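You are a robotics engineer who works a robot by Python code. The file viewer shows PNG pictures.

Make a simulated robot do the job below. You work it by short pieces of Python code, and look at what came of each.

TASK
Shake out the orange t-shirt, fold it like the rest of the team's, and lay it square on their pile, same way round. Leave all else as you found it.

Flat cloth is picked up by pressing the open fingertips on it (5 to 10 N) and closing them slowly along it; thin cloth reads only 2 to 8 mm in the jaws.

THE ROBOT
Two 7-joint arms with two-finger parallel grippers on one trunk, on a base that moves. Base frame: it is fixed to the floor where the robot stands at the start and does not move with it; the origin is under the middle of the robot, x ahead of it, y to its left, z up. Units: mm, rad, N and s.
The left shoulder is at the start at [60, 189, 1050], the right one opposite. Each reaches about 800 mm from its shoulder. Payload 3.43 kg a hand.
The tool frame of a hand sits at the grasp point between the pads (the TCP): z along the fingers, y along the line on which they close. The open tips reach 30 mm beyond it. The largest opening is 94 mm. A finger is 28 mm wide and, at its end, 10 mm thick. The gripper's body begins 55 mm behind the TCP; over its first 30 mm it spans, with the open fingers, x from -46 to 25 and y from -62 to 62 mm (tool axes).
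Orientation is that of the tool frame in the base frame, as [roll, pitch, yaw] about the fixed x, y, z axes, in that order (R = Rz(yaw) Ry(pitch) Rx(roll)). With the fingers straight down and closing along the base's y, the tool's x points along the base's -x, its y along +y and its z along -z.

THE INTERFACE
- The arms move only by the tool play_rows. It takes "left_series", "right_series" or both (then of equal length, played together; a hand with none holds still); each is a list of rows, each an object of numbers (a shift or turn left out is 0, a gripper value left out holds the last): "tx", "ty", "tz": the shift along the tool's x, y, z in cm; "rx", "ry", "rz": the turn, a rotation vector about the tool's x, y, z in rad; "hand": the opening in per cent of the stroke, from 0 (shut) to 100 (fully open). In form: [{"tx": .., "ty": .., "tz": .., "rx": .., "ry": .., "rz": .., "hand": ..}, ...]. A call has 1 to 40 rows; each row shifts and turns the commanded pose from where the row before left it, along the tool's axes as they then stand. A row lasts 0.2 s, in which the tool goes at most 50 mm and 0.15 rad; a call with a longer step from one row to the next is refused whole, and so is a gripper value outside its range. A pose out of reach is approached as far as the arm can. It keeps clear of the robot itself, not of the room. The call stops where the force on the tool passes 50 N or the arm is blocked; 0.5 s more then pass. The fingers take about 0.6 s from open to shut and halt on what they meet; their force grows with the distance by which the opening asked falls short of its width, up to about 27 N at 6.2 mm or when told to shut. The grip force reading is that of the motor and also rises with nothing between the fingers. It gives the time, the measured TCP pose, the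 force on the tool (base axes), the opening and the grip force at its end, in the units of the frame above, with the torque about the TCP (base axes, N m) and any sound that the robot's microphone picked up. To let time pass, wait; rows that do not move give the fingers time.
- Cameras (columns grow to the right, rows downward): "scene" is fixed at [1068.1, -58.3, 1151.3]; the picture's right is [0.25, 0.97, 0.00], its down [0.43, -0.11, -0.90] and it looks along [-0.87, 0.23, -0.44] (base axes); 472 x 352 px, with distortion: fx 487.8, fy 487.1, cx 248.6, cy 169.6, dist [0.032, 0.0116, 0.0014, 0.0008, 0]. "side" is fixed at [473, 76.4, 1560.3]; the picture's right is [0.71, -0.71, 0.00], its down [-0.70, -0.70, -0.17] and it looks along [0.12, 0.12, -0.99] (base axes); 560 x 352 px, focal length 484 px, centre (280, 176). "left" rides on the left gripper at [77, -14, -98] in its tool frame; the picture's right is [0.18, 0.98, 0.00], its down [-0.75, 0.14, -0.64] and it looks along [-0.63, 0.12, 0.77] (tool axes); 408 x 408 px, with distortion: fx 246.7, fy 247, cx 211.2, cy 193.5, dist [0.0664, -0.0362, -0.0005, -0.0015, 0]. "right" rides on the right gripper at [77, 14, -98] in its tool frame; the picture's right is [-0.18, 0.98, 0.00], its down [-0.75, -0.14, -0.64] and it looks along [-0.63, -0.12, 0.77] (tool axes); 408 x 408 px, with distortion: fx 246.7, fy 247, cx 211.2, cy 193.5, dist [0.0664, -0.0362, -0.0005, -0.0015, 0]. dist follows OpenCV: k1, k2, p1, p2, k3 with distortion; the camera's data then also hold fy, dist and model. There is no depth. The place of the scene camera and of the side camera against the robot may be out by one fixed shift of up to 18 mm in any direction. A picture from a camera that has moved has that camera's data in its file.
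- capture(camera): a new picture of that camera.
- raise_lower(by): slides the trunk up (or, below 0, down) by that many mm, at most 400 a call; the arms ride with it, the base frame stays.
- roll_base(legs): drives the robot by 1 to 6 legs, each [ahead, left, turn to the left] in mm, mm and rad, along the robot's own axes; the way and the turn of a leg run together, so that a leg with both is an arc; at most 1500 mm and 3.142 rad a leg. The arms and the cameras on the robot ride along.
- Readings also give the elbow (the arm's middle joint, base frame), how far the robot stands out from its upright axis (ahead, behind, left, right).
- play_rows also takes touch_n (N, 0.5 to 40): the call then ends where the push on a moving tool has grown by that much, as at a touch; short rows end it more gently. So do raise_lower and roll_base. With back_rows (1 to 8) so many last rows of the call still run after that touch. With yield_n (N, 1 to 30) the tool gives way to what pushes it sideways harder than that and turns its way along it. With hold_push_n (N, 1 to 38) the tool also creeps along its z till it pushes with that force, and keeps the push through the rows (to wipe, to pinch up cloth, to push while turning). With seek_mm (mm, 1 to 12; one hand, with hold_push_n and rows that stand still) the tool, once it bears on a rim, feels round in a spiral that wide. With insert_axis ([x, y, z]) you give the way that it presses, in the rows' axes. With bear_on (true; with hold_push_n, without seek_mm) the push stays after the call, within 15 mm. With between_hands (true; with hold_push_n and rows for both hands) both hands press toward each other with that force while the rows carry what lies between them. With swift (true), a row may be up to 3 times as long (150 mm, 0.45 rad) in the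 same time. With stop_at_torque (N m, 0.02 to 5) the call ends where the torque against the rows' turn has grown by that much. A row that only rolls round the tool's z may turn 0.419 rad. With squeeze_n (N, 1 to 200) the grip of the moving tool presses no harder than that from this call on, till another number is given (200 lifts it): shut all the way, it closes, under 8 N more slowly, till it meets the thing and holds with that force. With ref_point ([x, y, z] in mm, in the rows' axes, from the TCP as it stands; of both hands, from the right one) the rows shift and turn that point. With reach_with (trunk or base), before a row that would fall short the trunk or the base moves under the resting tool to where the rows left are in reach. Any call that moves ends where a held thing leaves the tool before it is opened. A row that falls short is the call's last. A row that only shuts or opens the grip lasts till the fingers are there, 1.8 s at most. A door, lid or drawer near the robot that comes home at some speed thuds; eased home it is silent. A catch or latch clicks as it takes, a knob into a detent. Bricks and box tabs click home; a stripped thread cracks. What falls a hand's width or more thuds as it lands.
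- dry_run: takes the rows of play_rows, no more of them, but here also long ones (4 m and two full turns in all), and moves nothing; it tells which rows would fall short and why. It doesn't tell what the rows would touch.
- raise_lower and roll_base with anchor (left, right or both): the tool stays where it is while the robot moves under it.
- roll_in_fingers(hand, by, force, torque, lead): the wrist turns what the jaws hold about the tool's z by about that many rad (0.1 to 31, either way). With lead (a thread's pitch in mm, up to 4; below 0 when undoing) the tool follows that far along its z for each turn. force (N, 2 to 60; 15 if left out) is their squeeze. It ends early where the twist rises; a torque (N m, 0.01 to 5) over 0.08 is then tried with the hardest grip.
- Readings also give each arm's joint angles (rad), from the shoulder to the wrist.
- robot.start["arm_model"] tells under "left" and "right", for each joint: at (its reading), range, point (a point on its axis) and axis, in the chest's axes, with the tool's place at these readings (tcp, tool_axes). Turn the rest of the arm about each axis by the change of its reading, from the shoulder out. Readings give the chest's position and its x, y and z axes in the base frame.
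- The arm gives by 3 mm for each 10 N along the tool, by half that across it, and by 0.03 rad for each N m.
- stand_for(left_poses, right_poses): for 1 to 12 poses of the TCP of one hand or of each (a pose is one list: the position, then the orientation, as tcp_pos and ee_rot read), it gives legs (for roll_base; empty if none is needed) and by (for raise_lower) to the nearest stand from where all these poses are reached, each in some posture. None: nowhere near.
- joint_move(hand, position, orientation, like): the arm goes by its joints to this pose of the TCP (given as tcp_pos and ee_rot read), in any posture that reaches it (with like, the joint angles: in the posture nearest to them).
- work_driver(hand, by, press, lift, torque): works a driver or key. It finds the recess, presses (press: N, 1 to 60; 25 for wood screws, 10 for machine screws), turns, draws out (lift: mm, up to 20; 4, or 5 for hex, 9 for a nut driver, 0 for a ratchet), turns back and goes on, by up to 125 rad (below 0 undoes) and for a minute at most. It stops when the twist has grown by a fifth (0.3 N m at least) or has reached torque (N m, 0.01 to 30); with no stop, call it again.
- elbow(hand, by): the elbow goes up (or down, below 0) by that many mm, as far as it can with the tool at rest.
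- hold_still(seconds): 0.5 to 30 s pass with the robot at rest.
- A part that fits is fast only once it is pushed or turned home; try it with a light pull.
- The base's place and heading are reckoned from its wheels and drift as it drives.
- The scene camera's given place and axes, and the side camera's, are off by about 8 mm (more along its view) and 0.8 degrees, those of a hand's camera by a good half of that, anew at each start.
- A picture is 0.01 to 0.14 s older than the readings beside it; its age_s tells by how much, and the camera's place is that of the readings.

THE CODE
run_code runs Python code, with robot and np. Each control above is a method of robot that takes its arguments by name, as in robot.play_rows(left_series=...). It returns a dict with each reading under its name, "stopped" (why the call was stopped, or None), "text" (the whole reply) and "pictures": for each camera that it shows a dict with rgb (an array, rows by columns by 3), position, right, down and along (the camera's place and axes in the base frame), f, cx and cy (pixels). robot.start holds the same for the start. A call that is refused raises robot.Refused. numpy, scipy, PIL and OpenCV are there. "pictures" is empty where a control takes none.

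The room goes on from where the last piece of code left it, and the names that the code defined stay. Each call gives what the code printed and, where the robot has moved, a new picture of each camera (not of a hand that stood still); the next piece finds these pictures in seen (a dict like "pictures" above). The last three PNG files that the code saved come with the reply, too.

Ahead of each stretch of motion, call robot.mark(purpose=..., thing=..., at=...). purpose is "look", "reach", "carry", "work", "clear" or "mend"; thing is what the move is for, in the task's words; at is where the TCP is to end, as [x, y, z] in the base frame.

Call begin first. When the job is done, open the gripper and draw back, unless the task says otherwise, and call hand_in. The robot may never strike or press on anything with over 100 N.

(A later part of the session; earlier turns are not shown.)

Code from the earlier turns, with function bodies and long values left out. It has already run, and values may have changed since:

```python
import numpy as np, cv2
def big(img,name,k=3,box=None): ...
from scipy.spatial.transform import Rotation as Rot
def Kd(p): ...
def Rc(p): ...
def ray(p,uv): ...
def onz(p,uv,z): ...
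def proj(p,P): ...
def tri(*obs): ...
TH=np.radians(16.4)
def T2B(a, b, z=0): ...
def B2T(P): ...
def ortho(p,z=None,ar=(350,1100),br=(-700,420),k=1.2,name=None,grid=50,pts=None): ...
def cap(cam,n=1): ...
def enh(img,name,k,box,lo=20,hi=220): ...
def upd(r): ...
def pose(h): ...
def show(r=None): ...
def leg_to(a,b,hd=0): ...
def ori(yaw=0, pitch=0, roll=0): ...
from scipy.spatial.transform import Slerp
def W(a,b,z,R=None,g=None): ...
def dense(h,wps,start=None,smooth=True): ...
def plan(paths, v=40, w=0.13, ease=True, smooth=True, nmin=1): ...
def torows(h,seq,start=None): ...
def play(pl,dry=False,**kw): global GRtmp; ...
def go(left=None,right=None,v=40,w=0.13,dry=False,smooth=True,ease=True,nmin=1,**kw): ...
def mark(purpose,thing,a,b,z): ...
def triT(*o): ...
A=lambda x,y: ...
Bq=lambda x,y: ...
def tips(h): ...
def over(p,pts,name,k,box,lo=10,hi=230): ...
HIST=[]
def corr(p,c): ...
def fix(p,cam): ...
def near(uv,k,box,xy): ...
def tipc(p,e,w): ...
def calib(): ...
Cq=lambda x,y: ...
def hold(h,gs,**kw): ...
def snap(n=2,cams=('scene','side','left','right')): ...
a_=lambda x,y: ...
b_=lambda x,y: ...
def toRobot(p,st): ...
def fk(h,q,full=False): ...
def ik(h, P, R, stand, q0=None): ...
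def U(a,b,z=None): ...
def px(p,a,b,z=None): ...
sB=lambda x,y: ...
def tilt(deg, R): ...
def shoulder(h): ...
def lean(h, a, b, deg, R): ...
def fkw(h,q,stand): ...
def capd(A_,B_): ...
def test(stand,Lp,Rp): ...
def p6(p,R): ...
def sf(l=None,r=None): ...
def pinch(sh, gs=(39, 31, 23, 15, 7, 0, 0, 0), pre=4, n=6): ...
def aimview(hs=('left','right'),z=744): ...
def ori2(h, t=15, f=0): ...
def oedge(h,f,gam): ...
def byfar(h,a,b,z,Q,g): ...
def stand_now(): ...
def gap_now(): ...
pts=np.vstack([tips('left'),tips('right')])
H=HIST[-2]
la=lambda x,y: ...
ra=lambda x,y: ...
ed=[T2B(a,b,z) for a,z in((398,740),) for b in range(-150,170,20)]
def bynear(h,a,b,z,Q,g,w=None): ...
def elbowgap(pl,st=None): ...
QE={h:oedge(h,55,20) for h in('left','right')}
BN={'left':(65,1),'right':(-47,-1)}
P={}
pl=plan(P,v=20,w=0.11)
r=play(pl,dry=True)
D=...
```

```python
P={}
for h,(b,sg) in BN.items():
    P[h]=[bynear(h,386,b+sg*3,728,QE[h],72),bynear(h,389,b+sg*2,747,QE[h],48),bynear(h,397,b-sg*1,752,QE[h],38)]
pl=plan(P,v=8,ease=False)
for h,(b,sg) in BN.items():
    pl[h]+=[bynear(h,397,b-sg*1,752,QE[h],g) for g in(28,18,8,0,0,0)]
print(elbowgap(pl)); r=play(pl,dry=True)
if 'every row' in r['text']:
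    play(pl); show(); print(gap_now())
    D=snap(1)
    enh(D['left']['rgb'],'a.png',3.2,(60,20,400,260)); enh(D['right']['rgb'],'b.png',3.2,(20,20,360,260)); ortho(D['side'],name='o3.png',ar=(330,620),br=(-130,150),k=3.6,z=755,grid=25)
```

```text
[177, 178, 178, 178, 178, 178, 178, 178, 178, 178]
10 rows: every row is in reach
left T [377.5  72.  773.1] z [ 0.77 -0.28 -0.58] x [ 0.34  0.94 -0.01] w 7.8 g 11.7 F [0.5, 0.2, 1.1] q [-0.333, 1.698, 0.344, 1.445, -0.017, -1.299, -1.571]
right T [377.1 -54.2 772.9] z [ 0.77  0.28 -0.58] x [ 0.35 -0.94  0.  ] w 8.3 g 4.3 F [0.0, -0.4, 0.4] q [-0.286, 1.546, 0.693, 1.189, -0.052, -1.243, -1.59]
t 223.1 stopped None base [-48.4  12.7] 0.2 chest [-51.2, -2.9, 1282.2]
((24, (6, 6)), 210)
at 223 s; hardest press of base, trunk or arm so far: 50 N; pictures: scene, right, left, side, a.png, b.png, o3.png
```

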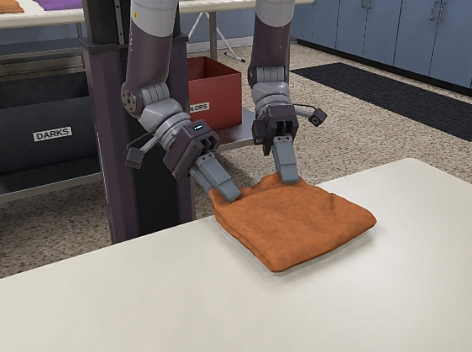

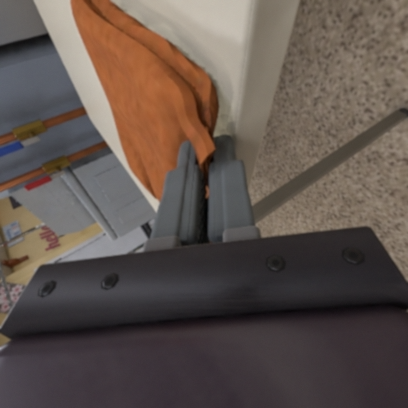

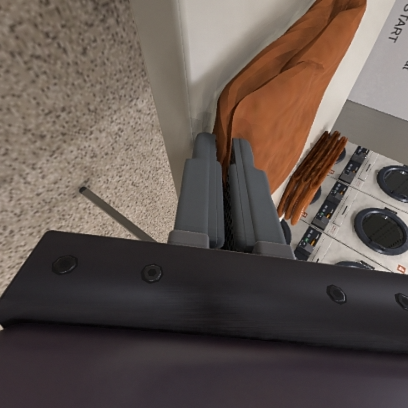

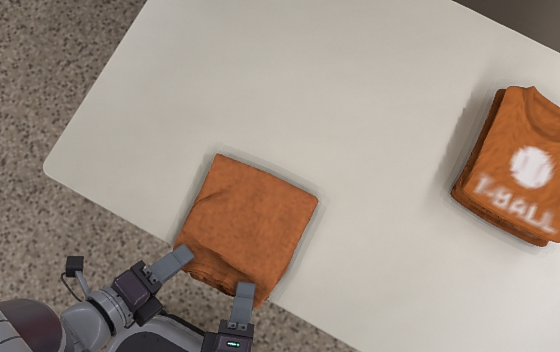

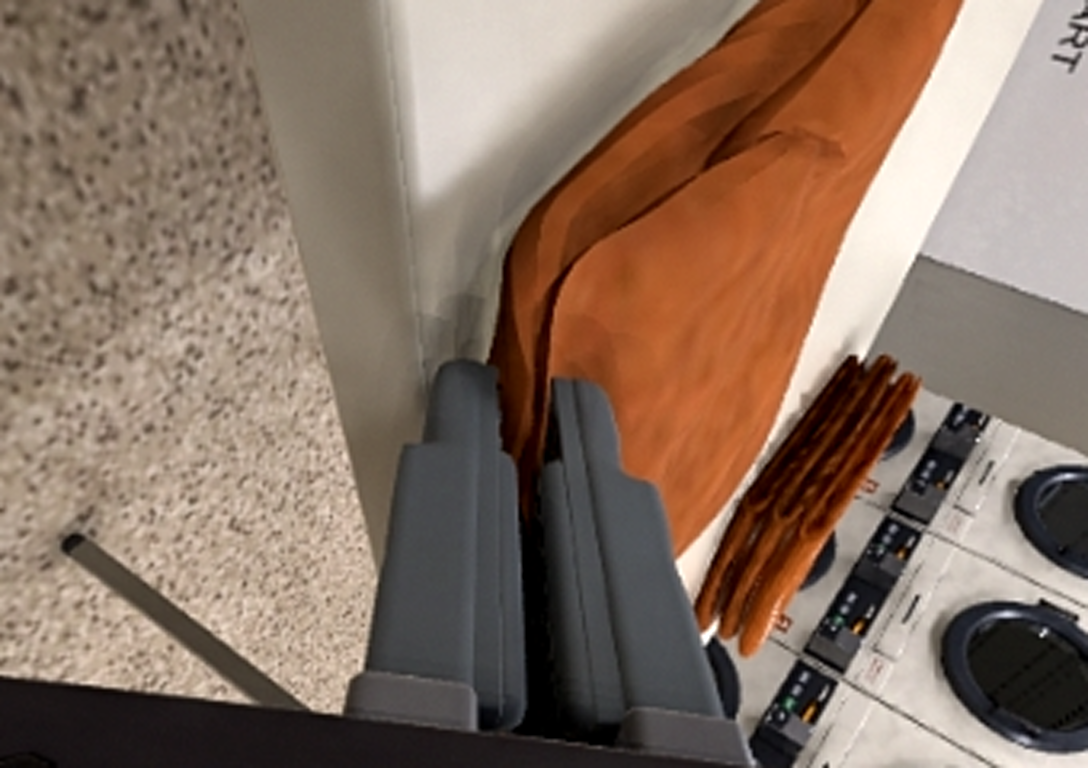

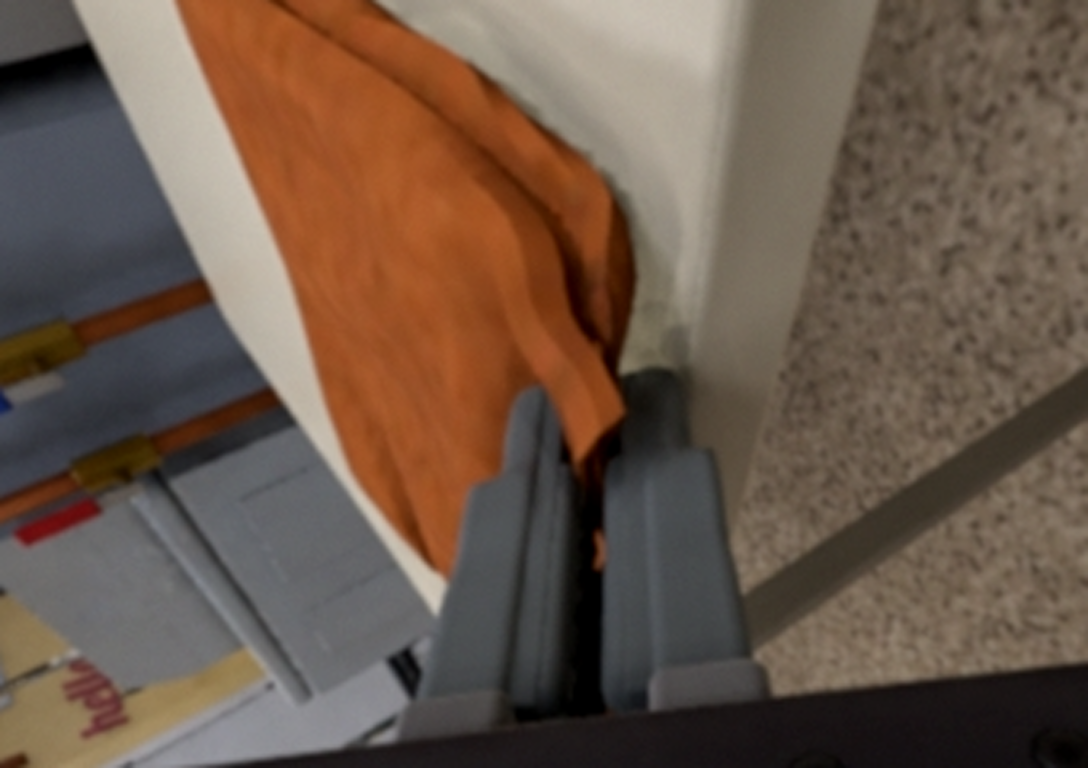

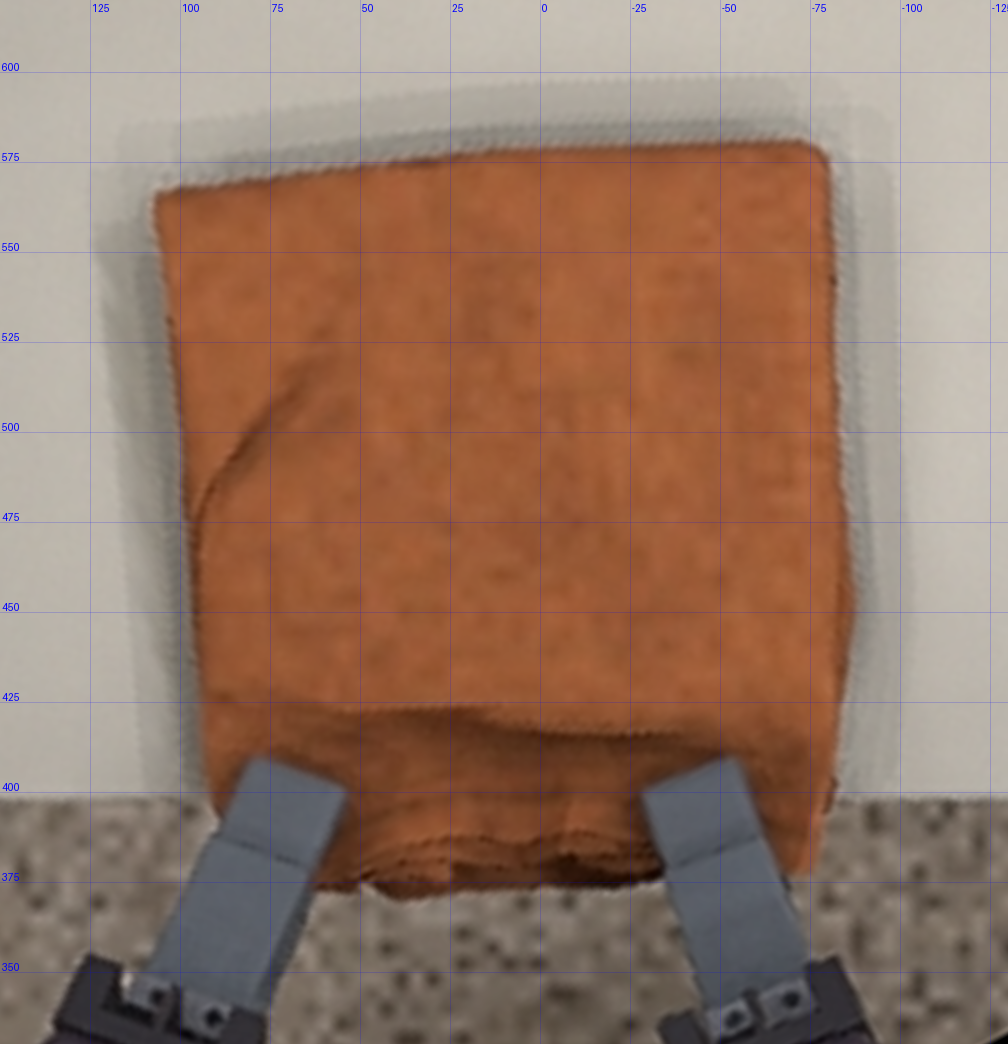

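```python
def bytip(a,b,z,Q,g=None): return (T2B(a,b,z)-Q.apply([0,0,30]),Q,g)
def tipT(h):
    p,R=pose(h); return B2T(p+R.apply([0,0,30]))
print(tipT('left'),tipT('right'))
bl=tipT('left')[1]; br=tipT('right')[1]
def mix(Q0,Q1,t): return Slerp([0,1],Rot.concatenate([Q0,Q1]))(t)
P={}
for h,b in(('left',bl),('right',br)):
    Q1=ori2(h,18,0)
    P[h]=[bytip(412,b,800,mix(QE[h],Q1,0.2)),bytip(425,b,870,mix(QE[h],Q1,0.6)),bytip(410,b,950,mix(QE[h],Q1,0.9)),bytip(345,b,1018,Q1)]
pl=plan(P,v=26,w=0.1)
print(elbowgap(pl)); r=play(pl,dry=True)
if 'every row' in r['text']:
    mark('carry','folded t-shirt',862,-345,858)
    play(pl); show(); print(gap_now())
    D=snap(2)
    enh(D['scene']['rgb'],'c.png',4,(130,0,380,260)); enh(D['left']['rgb'],'a.png',3.2,(60,0,400,260))
```

```text
[400.46067486  63.64745351 755.71338942] [400.14289857 -45.69276197 755.61077102]
[187, 196, 207, 218, 229, 239, 247, 255, 262, 268, 272, 271, 268, 265, 263]
15 rows: every row is in reach
left ends 4.4 mm from aim
right ends 4.0 mm from aim
left T [ 341.2   71.  1047.7] z [ 0.   -0.3  -0.95] x [ 0.01  0.95 -0.3 ] w 7.8 g 10.6 F [0.0, 0.1, -0.5] q [-0.208, 0.815, -0.173, 2.25, -2.1, -0.349, 0.763]
right T [ 341.4  -53.7 1045.2] z [ 0.    0.31 -0.95] x [-0.   -0.95 -0.31] w 8.2 g 3.7 F [0.4, 1.4, -0.5] q [-0.171, 0.794, -0.119, 2.232, -2.063, -0.354, 0.705]
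t 227.0 stopped None base [-48.4  12.7] 0.2 chest [-51.2, -2.8, 1282.2]
((24, (6, 6)), 287)
at 228 s; hardest press of base, trunk or arm so far: 50 N; pictures: scene, right, left, side, c.png, a.png
```

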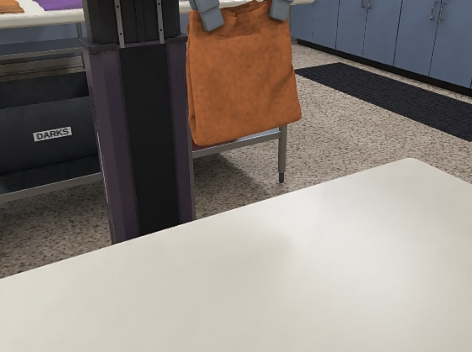

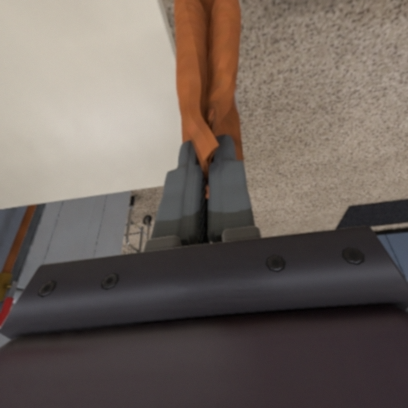

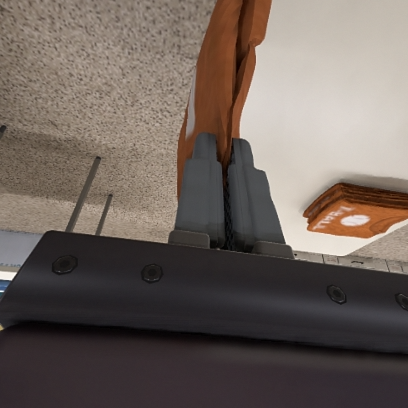

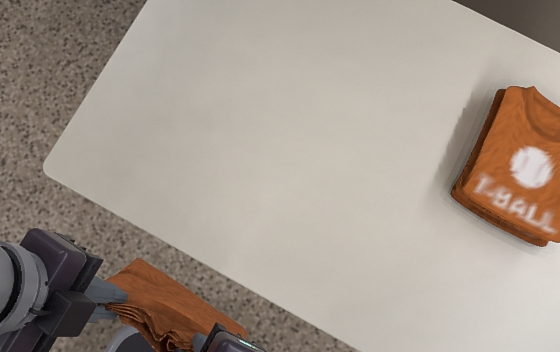

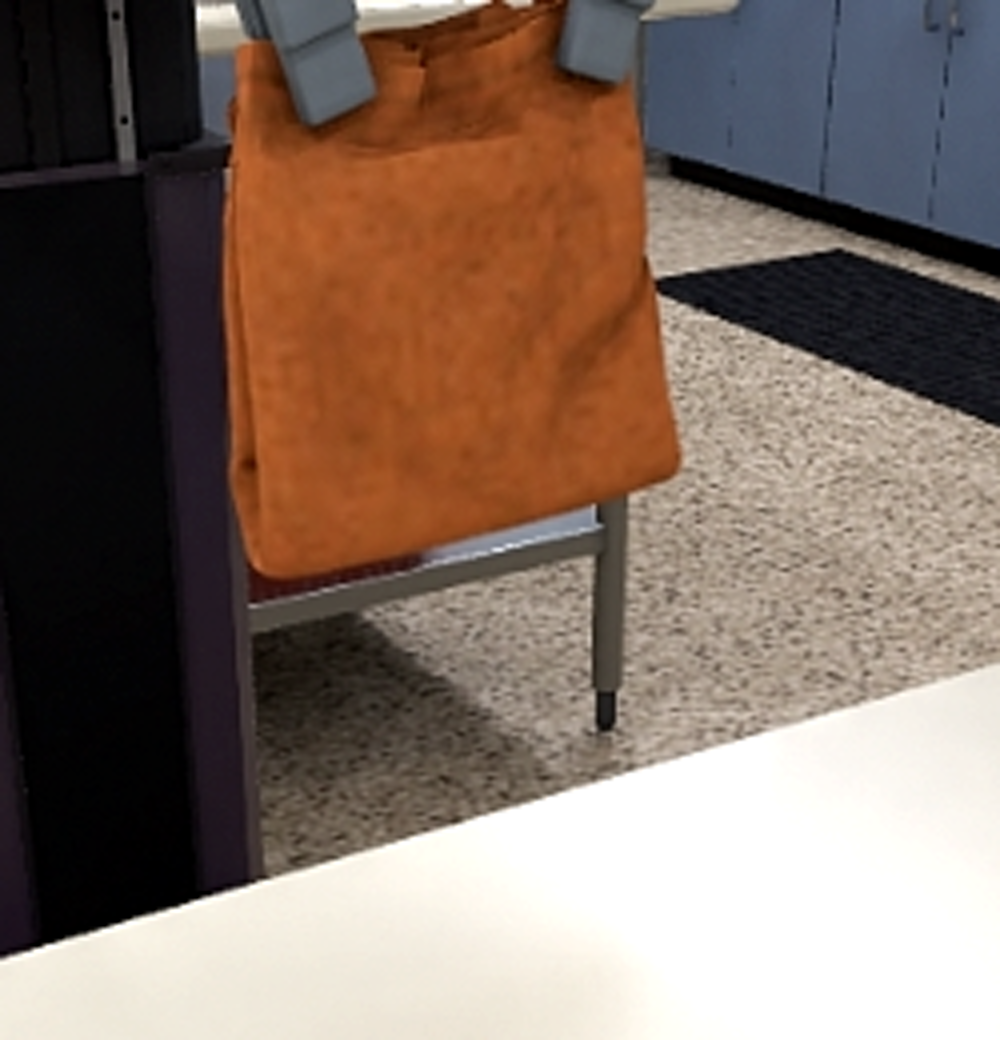

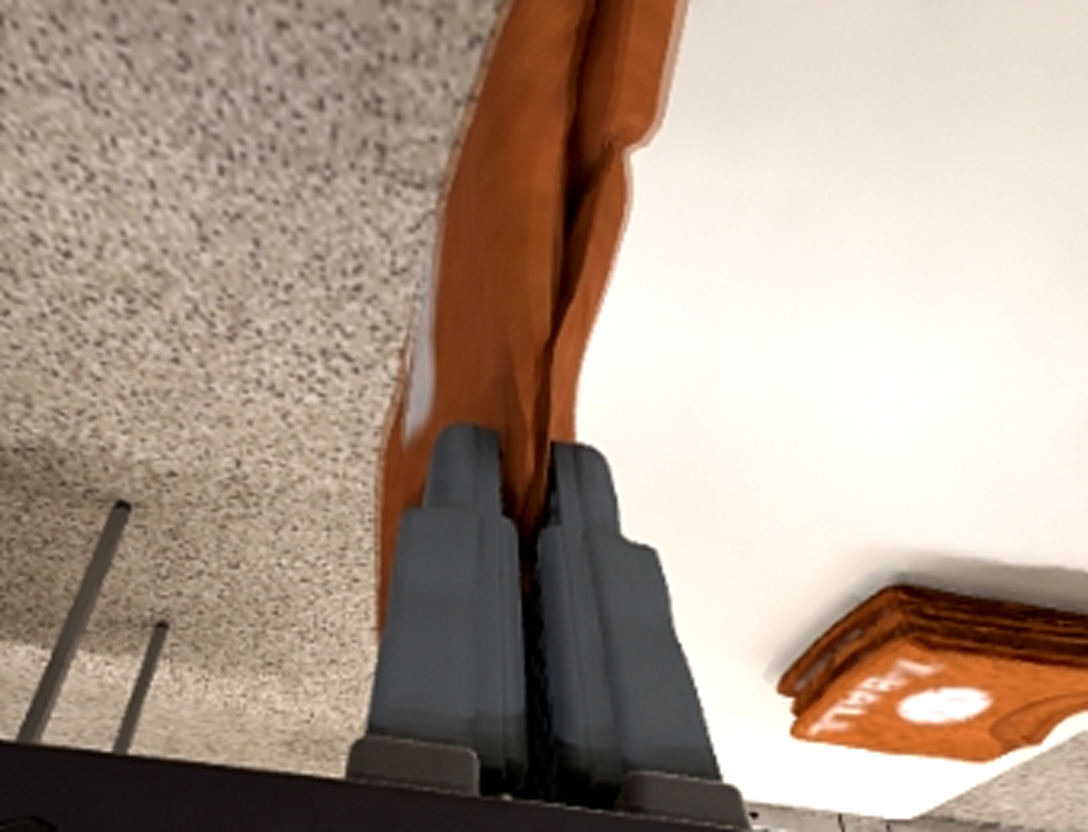

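```python
def ballc(p,box):
    im=np.asarray(p['rgb']).astype(float)[box[1]:box[3],box[0]:box[2]]
    m=(im[...,2]>0.72*im[...,0])&(im[...,0]>140)
    from scipy import ndimage as ni
    lab,n=ni.label(ni.binary_opening(m)); c=lab[m.shape[0]//2,m.shape[1]//2]
    mm=ni.binary_fill_holes(lab==c); y,x=ni.center_of_mass(mm); return (x+box[0],y+box[1])
bs=ballc(D['side'],(505,140,558,194)); bl_=ballc(D['left'],(338,211,372,230)); print(bs,bl_)
print('ball',triT((D['side'],bs),(D['left'],bl_)))
for i,Hh in enumerate(HIST):
    if 'right' in Hh and abs(Hh['st']['time']-54.4)<1: H54=Hh
br_=ballc(H54['right'],(66,193,116,235)); print('ball2',triT((D['side'],bs),(H54['right'],br_)))
ortho(D['side'],name='o1.png',ar=(660,940),br=(-470,-230),k=3.6,z=799,grid=20)
ortho(D['left'],name='o2.png',ar=(660,940),br=(-470,-230),k=3.6,z=799,grid=20)
ortho(H54['right'],name='o3.png',ar=(660,940),br=(-470,-230),k=3.6,z=799,grid=20)
for uv in((198,145),(299,117)):
    o,v=ray(D['scene'],uv); o=B2T(o);v=B2T(v); print((o+v*(350-o[0])/v[0]).round())
```

```text
(np.float64(531.0549363057324), np.float64(167.17754777070064)) (np.float64(354.48017621145374), np.float64(219.92511013215858))
ball (array([ 779.1, -346.8,  802. ]), [2.3, 2.3])
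ball2 (array([ 780.7, -351.2,  793.9]), [0.1, 0.1])
[350. -76. 841.]
[350. 116. 853.]
at 228 s; hardest press of base, trunk or arm so far: 50 N; pictures: o1.png, o2.png, o3.png
```

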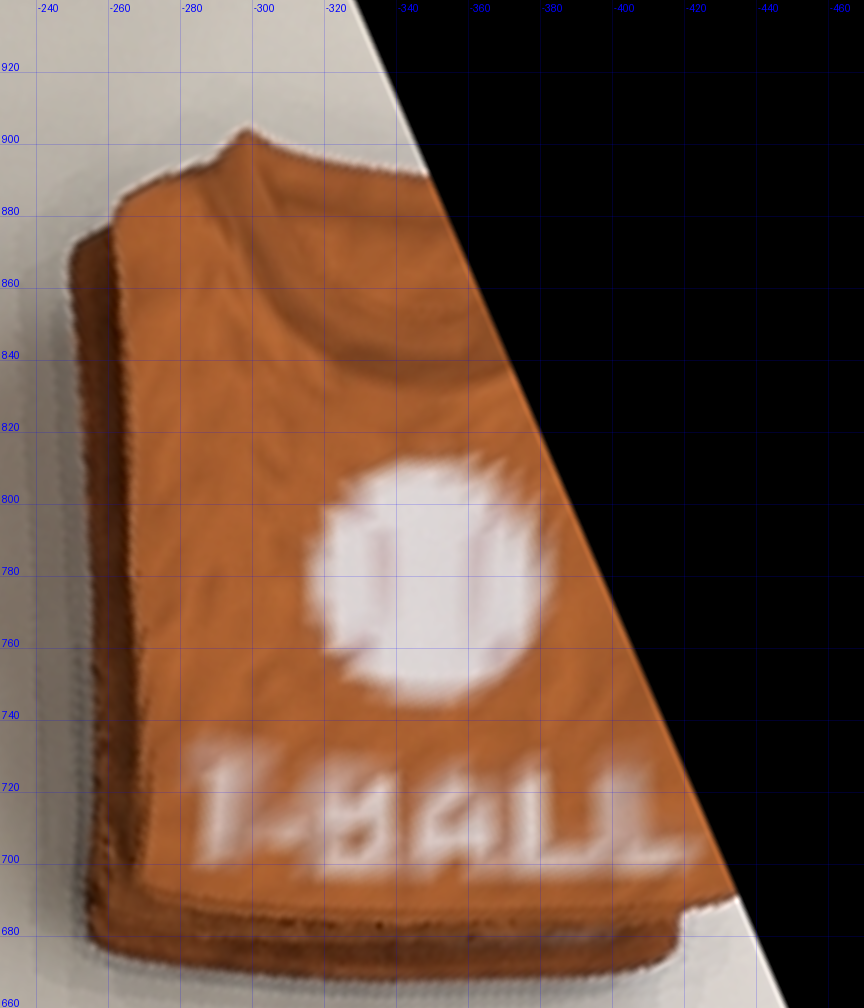

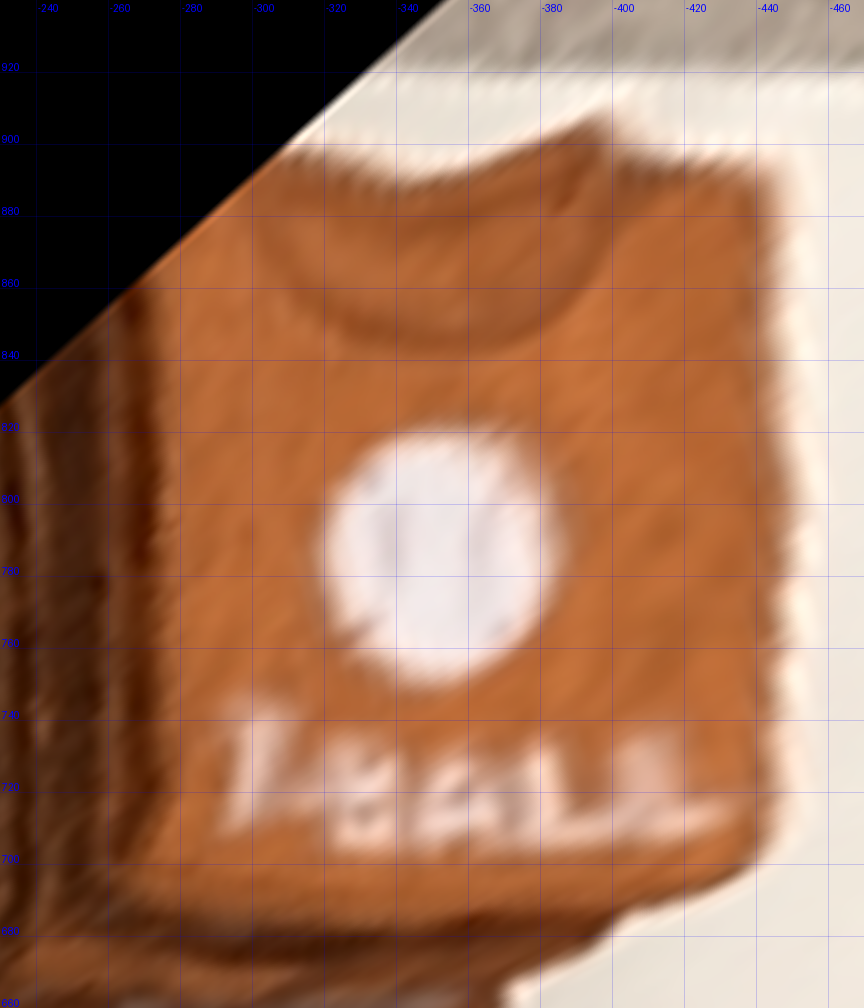

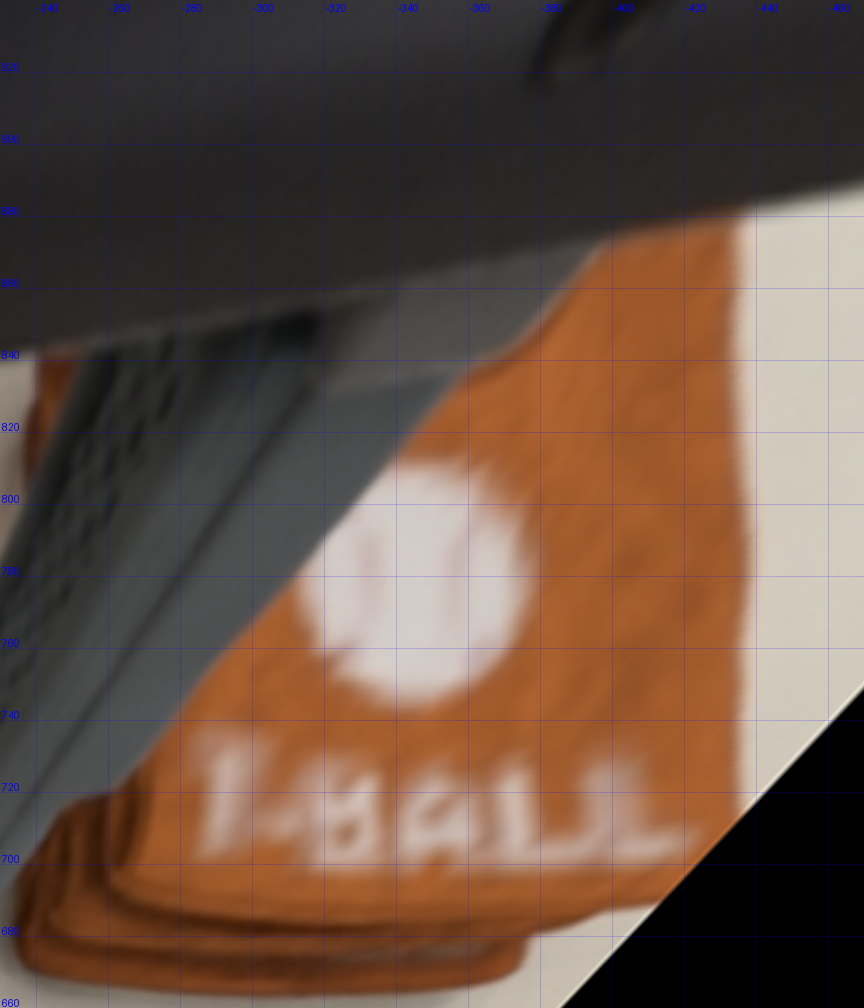

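```python
L=leg_to(322,-343,0.2); print(L)
r=upd(robot.roll_base(legs=[L])); show(); print(tipT('left').round(1),tipT('right').round(1))
D=snap(2)
ortho(D['left'],name='o2.png',ar=(620,940),br=(-470,-210),k=3.2,z=797,grid=20)
ortho(D['right'],name='o3.png',ar=(620,940),br=(-490,-230),k=3.2,z=797,grid=20)
over(D['scene'],np.vstack([tips('left'),tips('right')]),'c.png',2.5,(0,0,472,352))
```

```text
[369.27472972450715, -356.8350672842169, 0.0007246558310586848]
left T [ 704.2 -274.  1048. ] z [ 0.01 -0.3  -0.95] x [-0.    0.95 -0.3 ] w 7.8 g 11.4 F [0.6, -0.6, -0.4] q [-0.208, 0.81, -0.171, 2.255, -2.094, -0.347, 0.756]
right T [ 705.9 -397.8 1044.6] z [-0.    0.31 -0.95] x [ 0.01 -0.95 -0.31] w 8.2 g 3.1 F [1.2, 0.8, -0.6] q [-0.175, 0.789, -0.117, 2.236, -2.054, -0.353, 0.698]
t 231.8 stopped None base [ 311.1 -337.6] 1.0 chest [396.9, -236.1, 1282.0]
[ 704.4 -283.  1019.4] [ 705.8 -388.4 1016.1]
at 233 s; hardest press of base, trunk or arm so far: 50 N; pictures: scene, right, left, side, o2.png, o3.png, c.png
```

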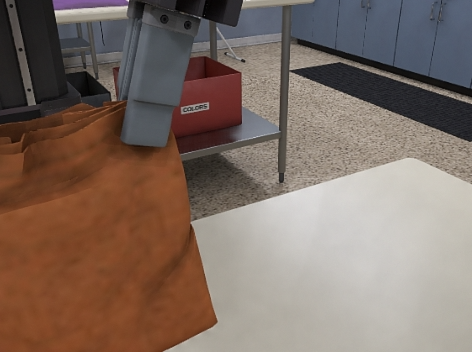

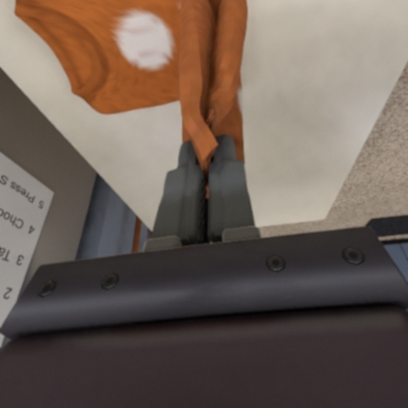

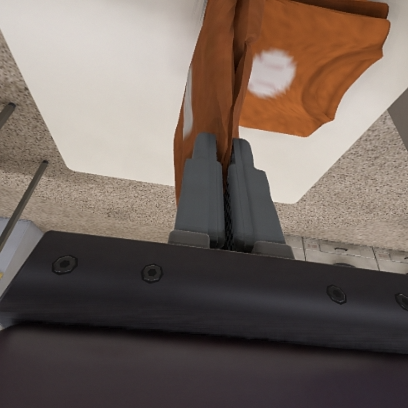

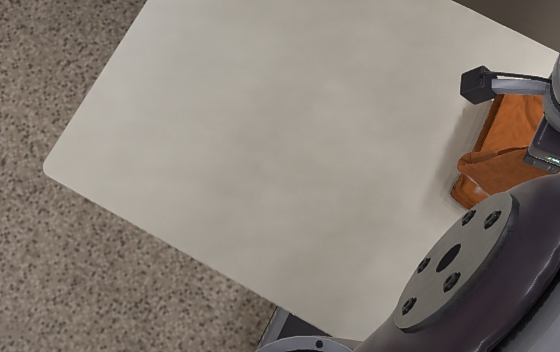

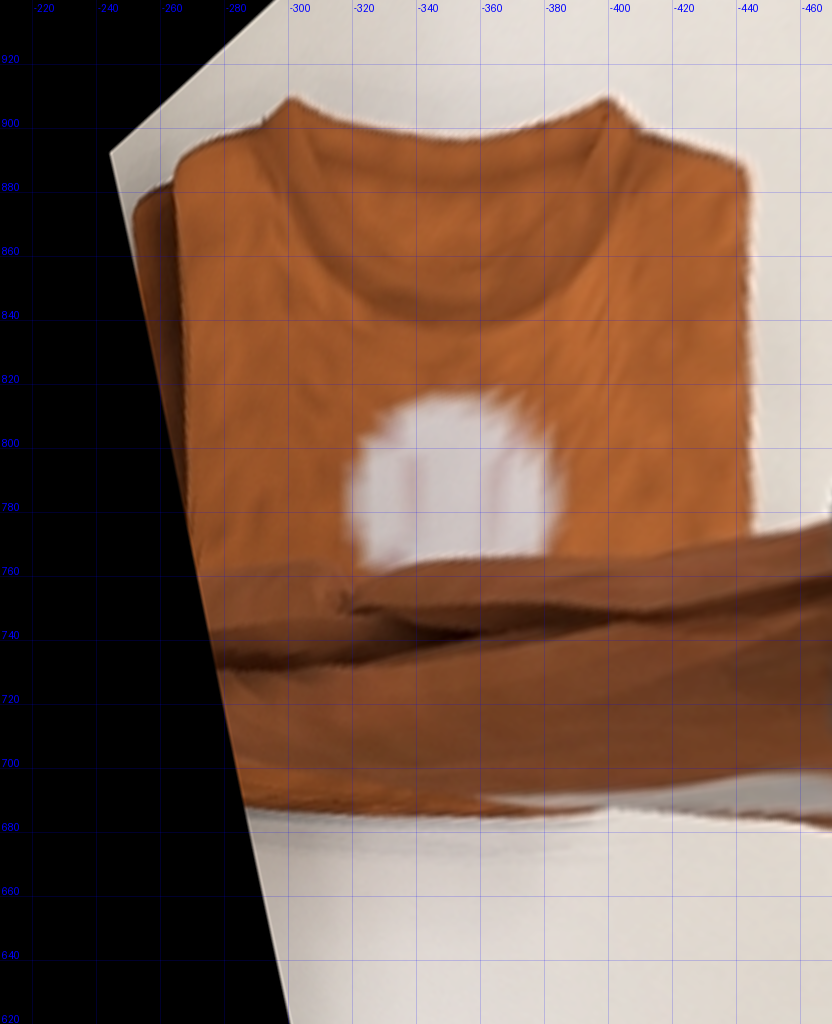

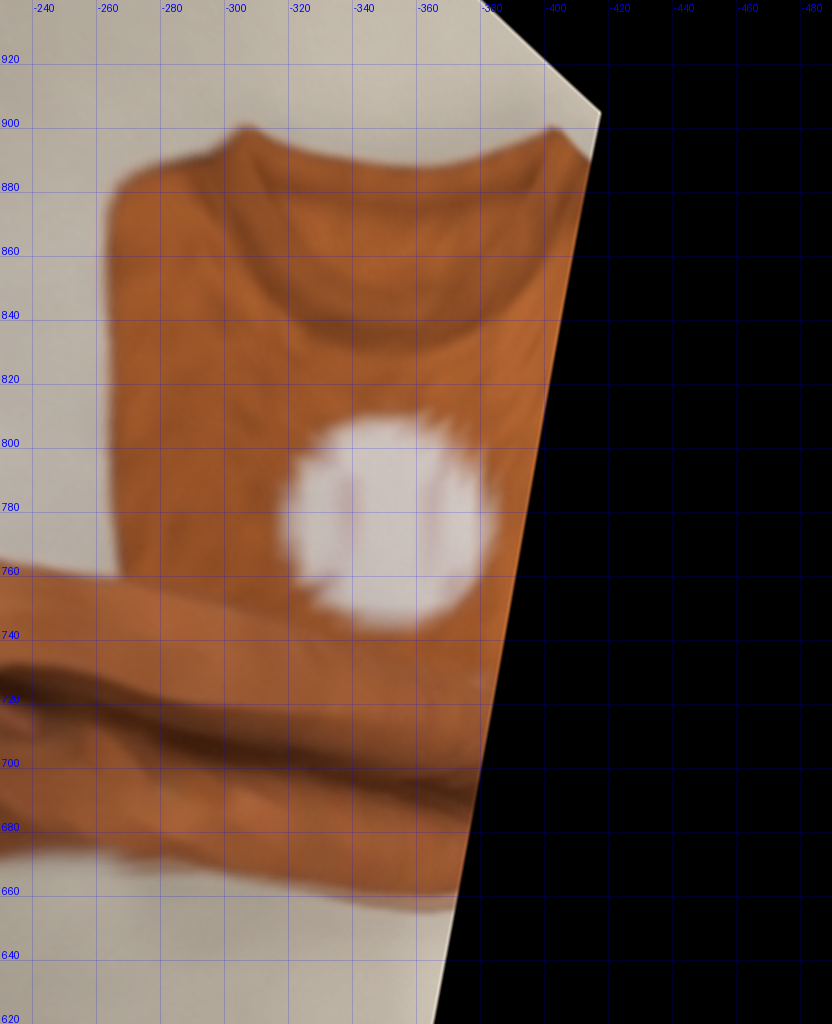

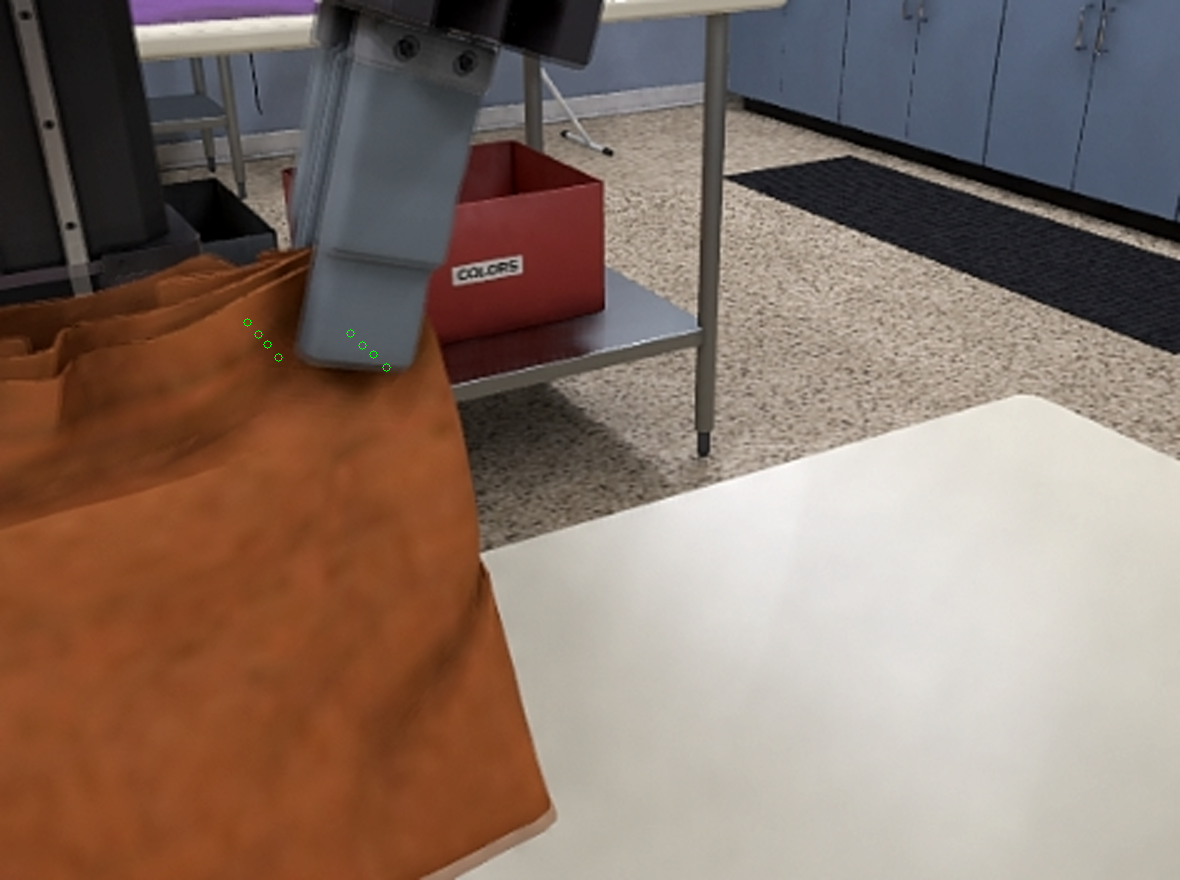

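```python
upd(robot.hold_still(seconds=1.0))
D=snap(1)
enh(D['side']['rgb'],'a.png',7,(430,70,560,220))
ortho(D['left'],name='o2.png',ar=(620,940),br=(-470,-210),k=2.5,z=850,grid=20)
ortho(D['right'],name='o3.png',ar=(620,940),br=(-490,-230),k=2.5,z=845,grid=20)
im=np.asarray(D['scene']['rgb']).astype(float); m=(im[...,0]>1.35*im[...,1])&(im[...,0]>70); m[:230]=False
ys,xs=np.nonzero(m); i=np.argmax(xs+0.2*ys); print(xs[i],ys[i])
im=np.asarray(D['side']['rgb']).astype(float)
print(triT((D['scene'],(xs[i],ys[i])),(D['side'],(458,162))))
```

```text
222 329
(array([ 717.4, -230. ,  842.7]), [4.7, 4.7])
at 234 s; hardest press of base, trunk or arm so far: 50 N; pictures: scene, side, a.png, o2.png, o3.png
```

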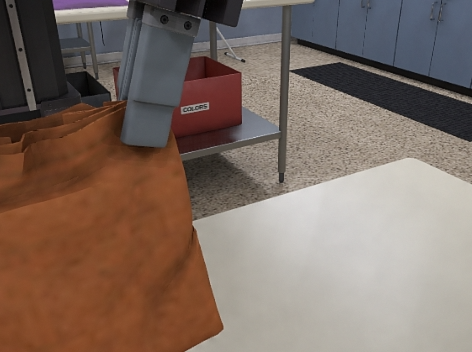

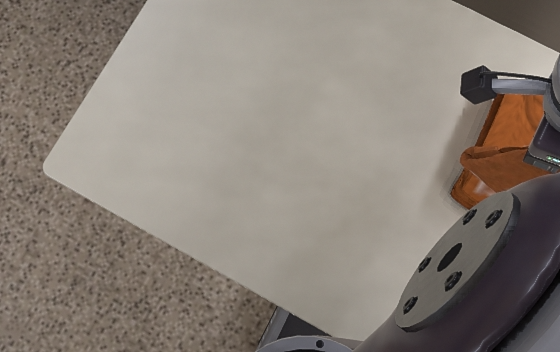

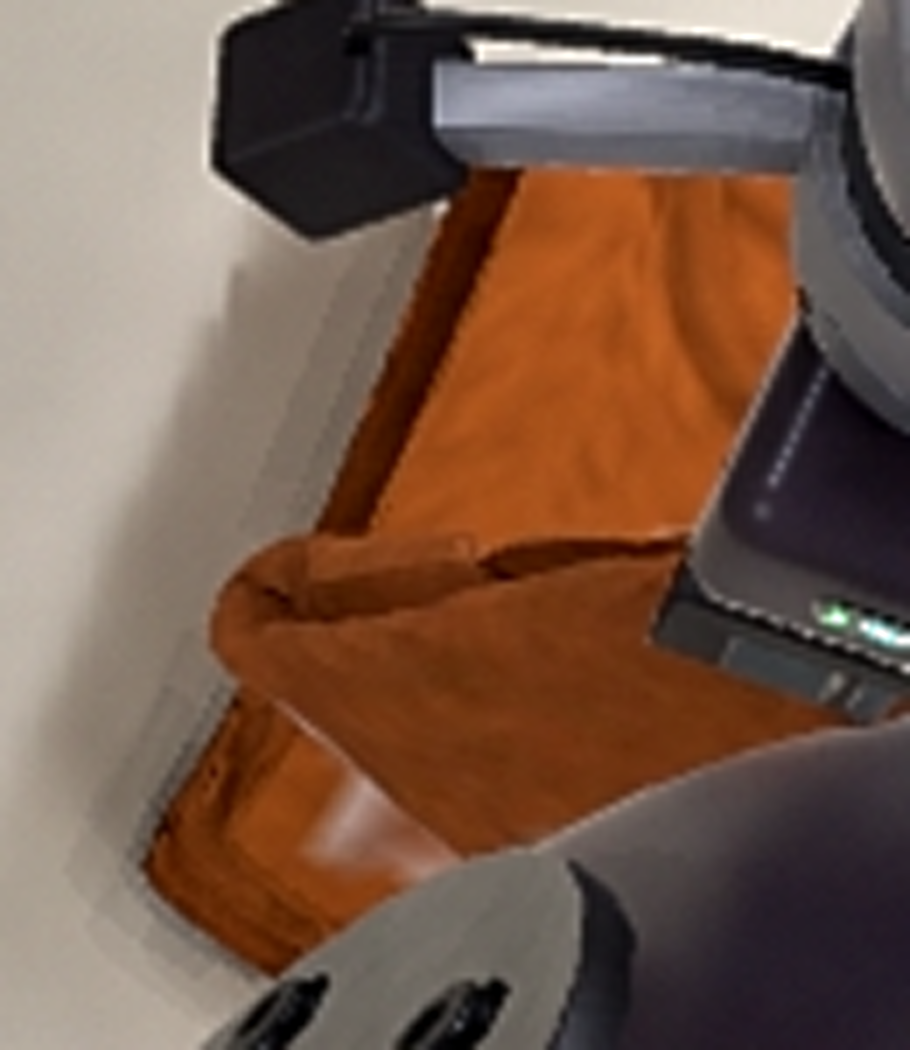

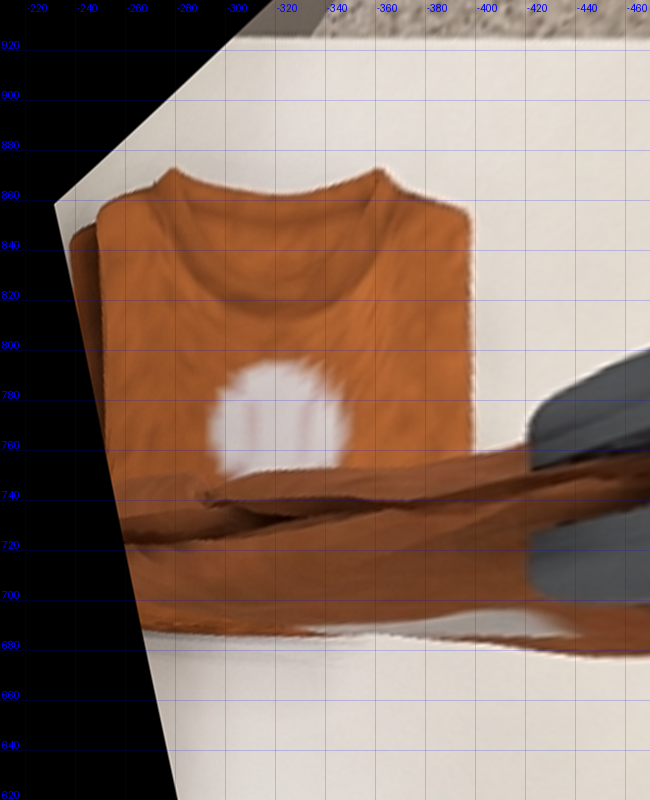

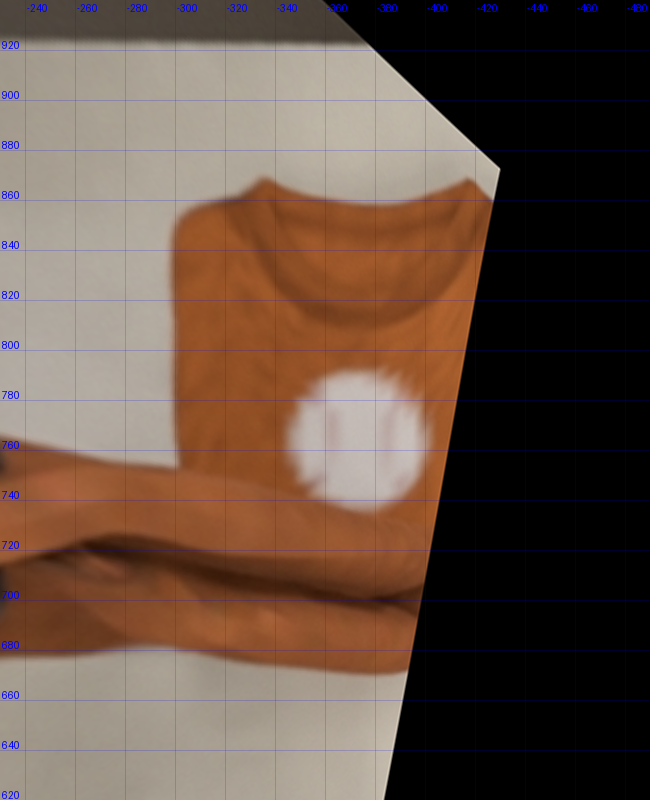

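```python
show()
D=snap(3,['scene','side','left','right'])
print(D.keys())
from PIL import Image
ims=[Image.fromarray(np.clip(D[c]['rgb'],0,255).astype(np.uint8)) for c in ['scene','side','left','right']]
Wd=Image.new('RGB',(1120,352*2+408*2))
Wd=Image.new('RGB',(1040,770))
Wd.paste(ims[0],(0,0));Wd.paste(ims[1],(476,0));Wd.paste(ims[2],(0,356));Wd.paste(ims[3],(476,356))
Wd=Wd.resize((1560,1155),Image.LANCZOS);Wd.save('now.png')
```

```text
left T [ 702.3 -271.9 1047.3] z [ 0.01 -0.3  -0.95] x [-0.    0.95 -0.3 ] w 7.8 g 10.6 F [0.6, 0.3, 0.8] q [-0.208, 0.815, -0.173, 2.248, -2.1, -0.349, 0.763]
right T [ 704.9 -396.6 1045.8] z [-0.    0.31 -0.95] x [ 0.01 -0.95 -0.31] w 8.2 g 3.9 F [0.3, 1.0, -0.3] q [-0.173, 0.794, -0.119, 2.232, -2.061, -0.354, 0.705]
t 233.9 stopped None base [ 311.2 -335.1] 1.2 chest [393.4, -233.7, 1282.3]
dict_keys(['scene', 'side', 'left', 'right', 'st'])
at 234 s; hardest press of base, trunk or arm so far: 50 N; pictures: now.png
```

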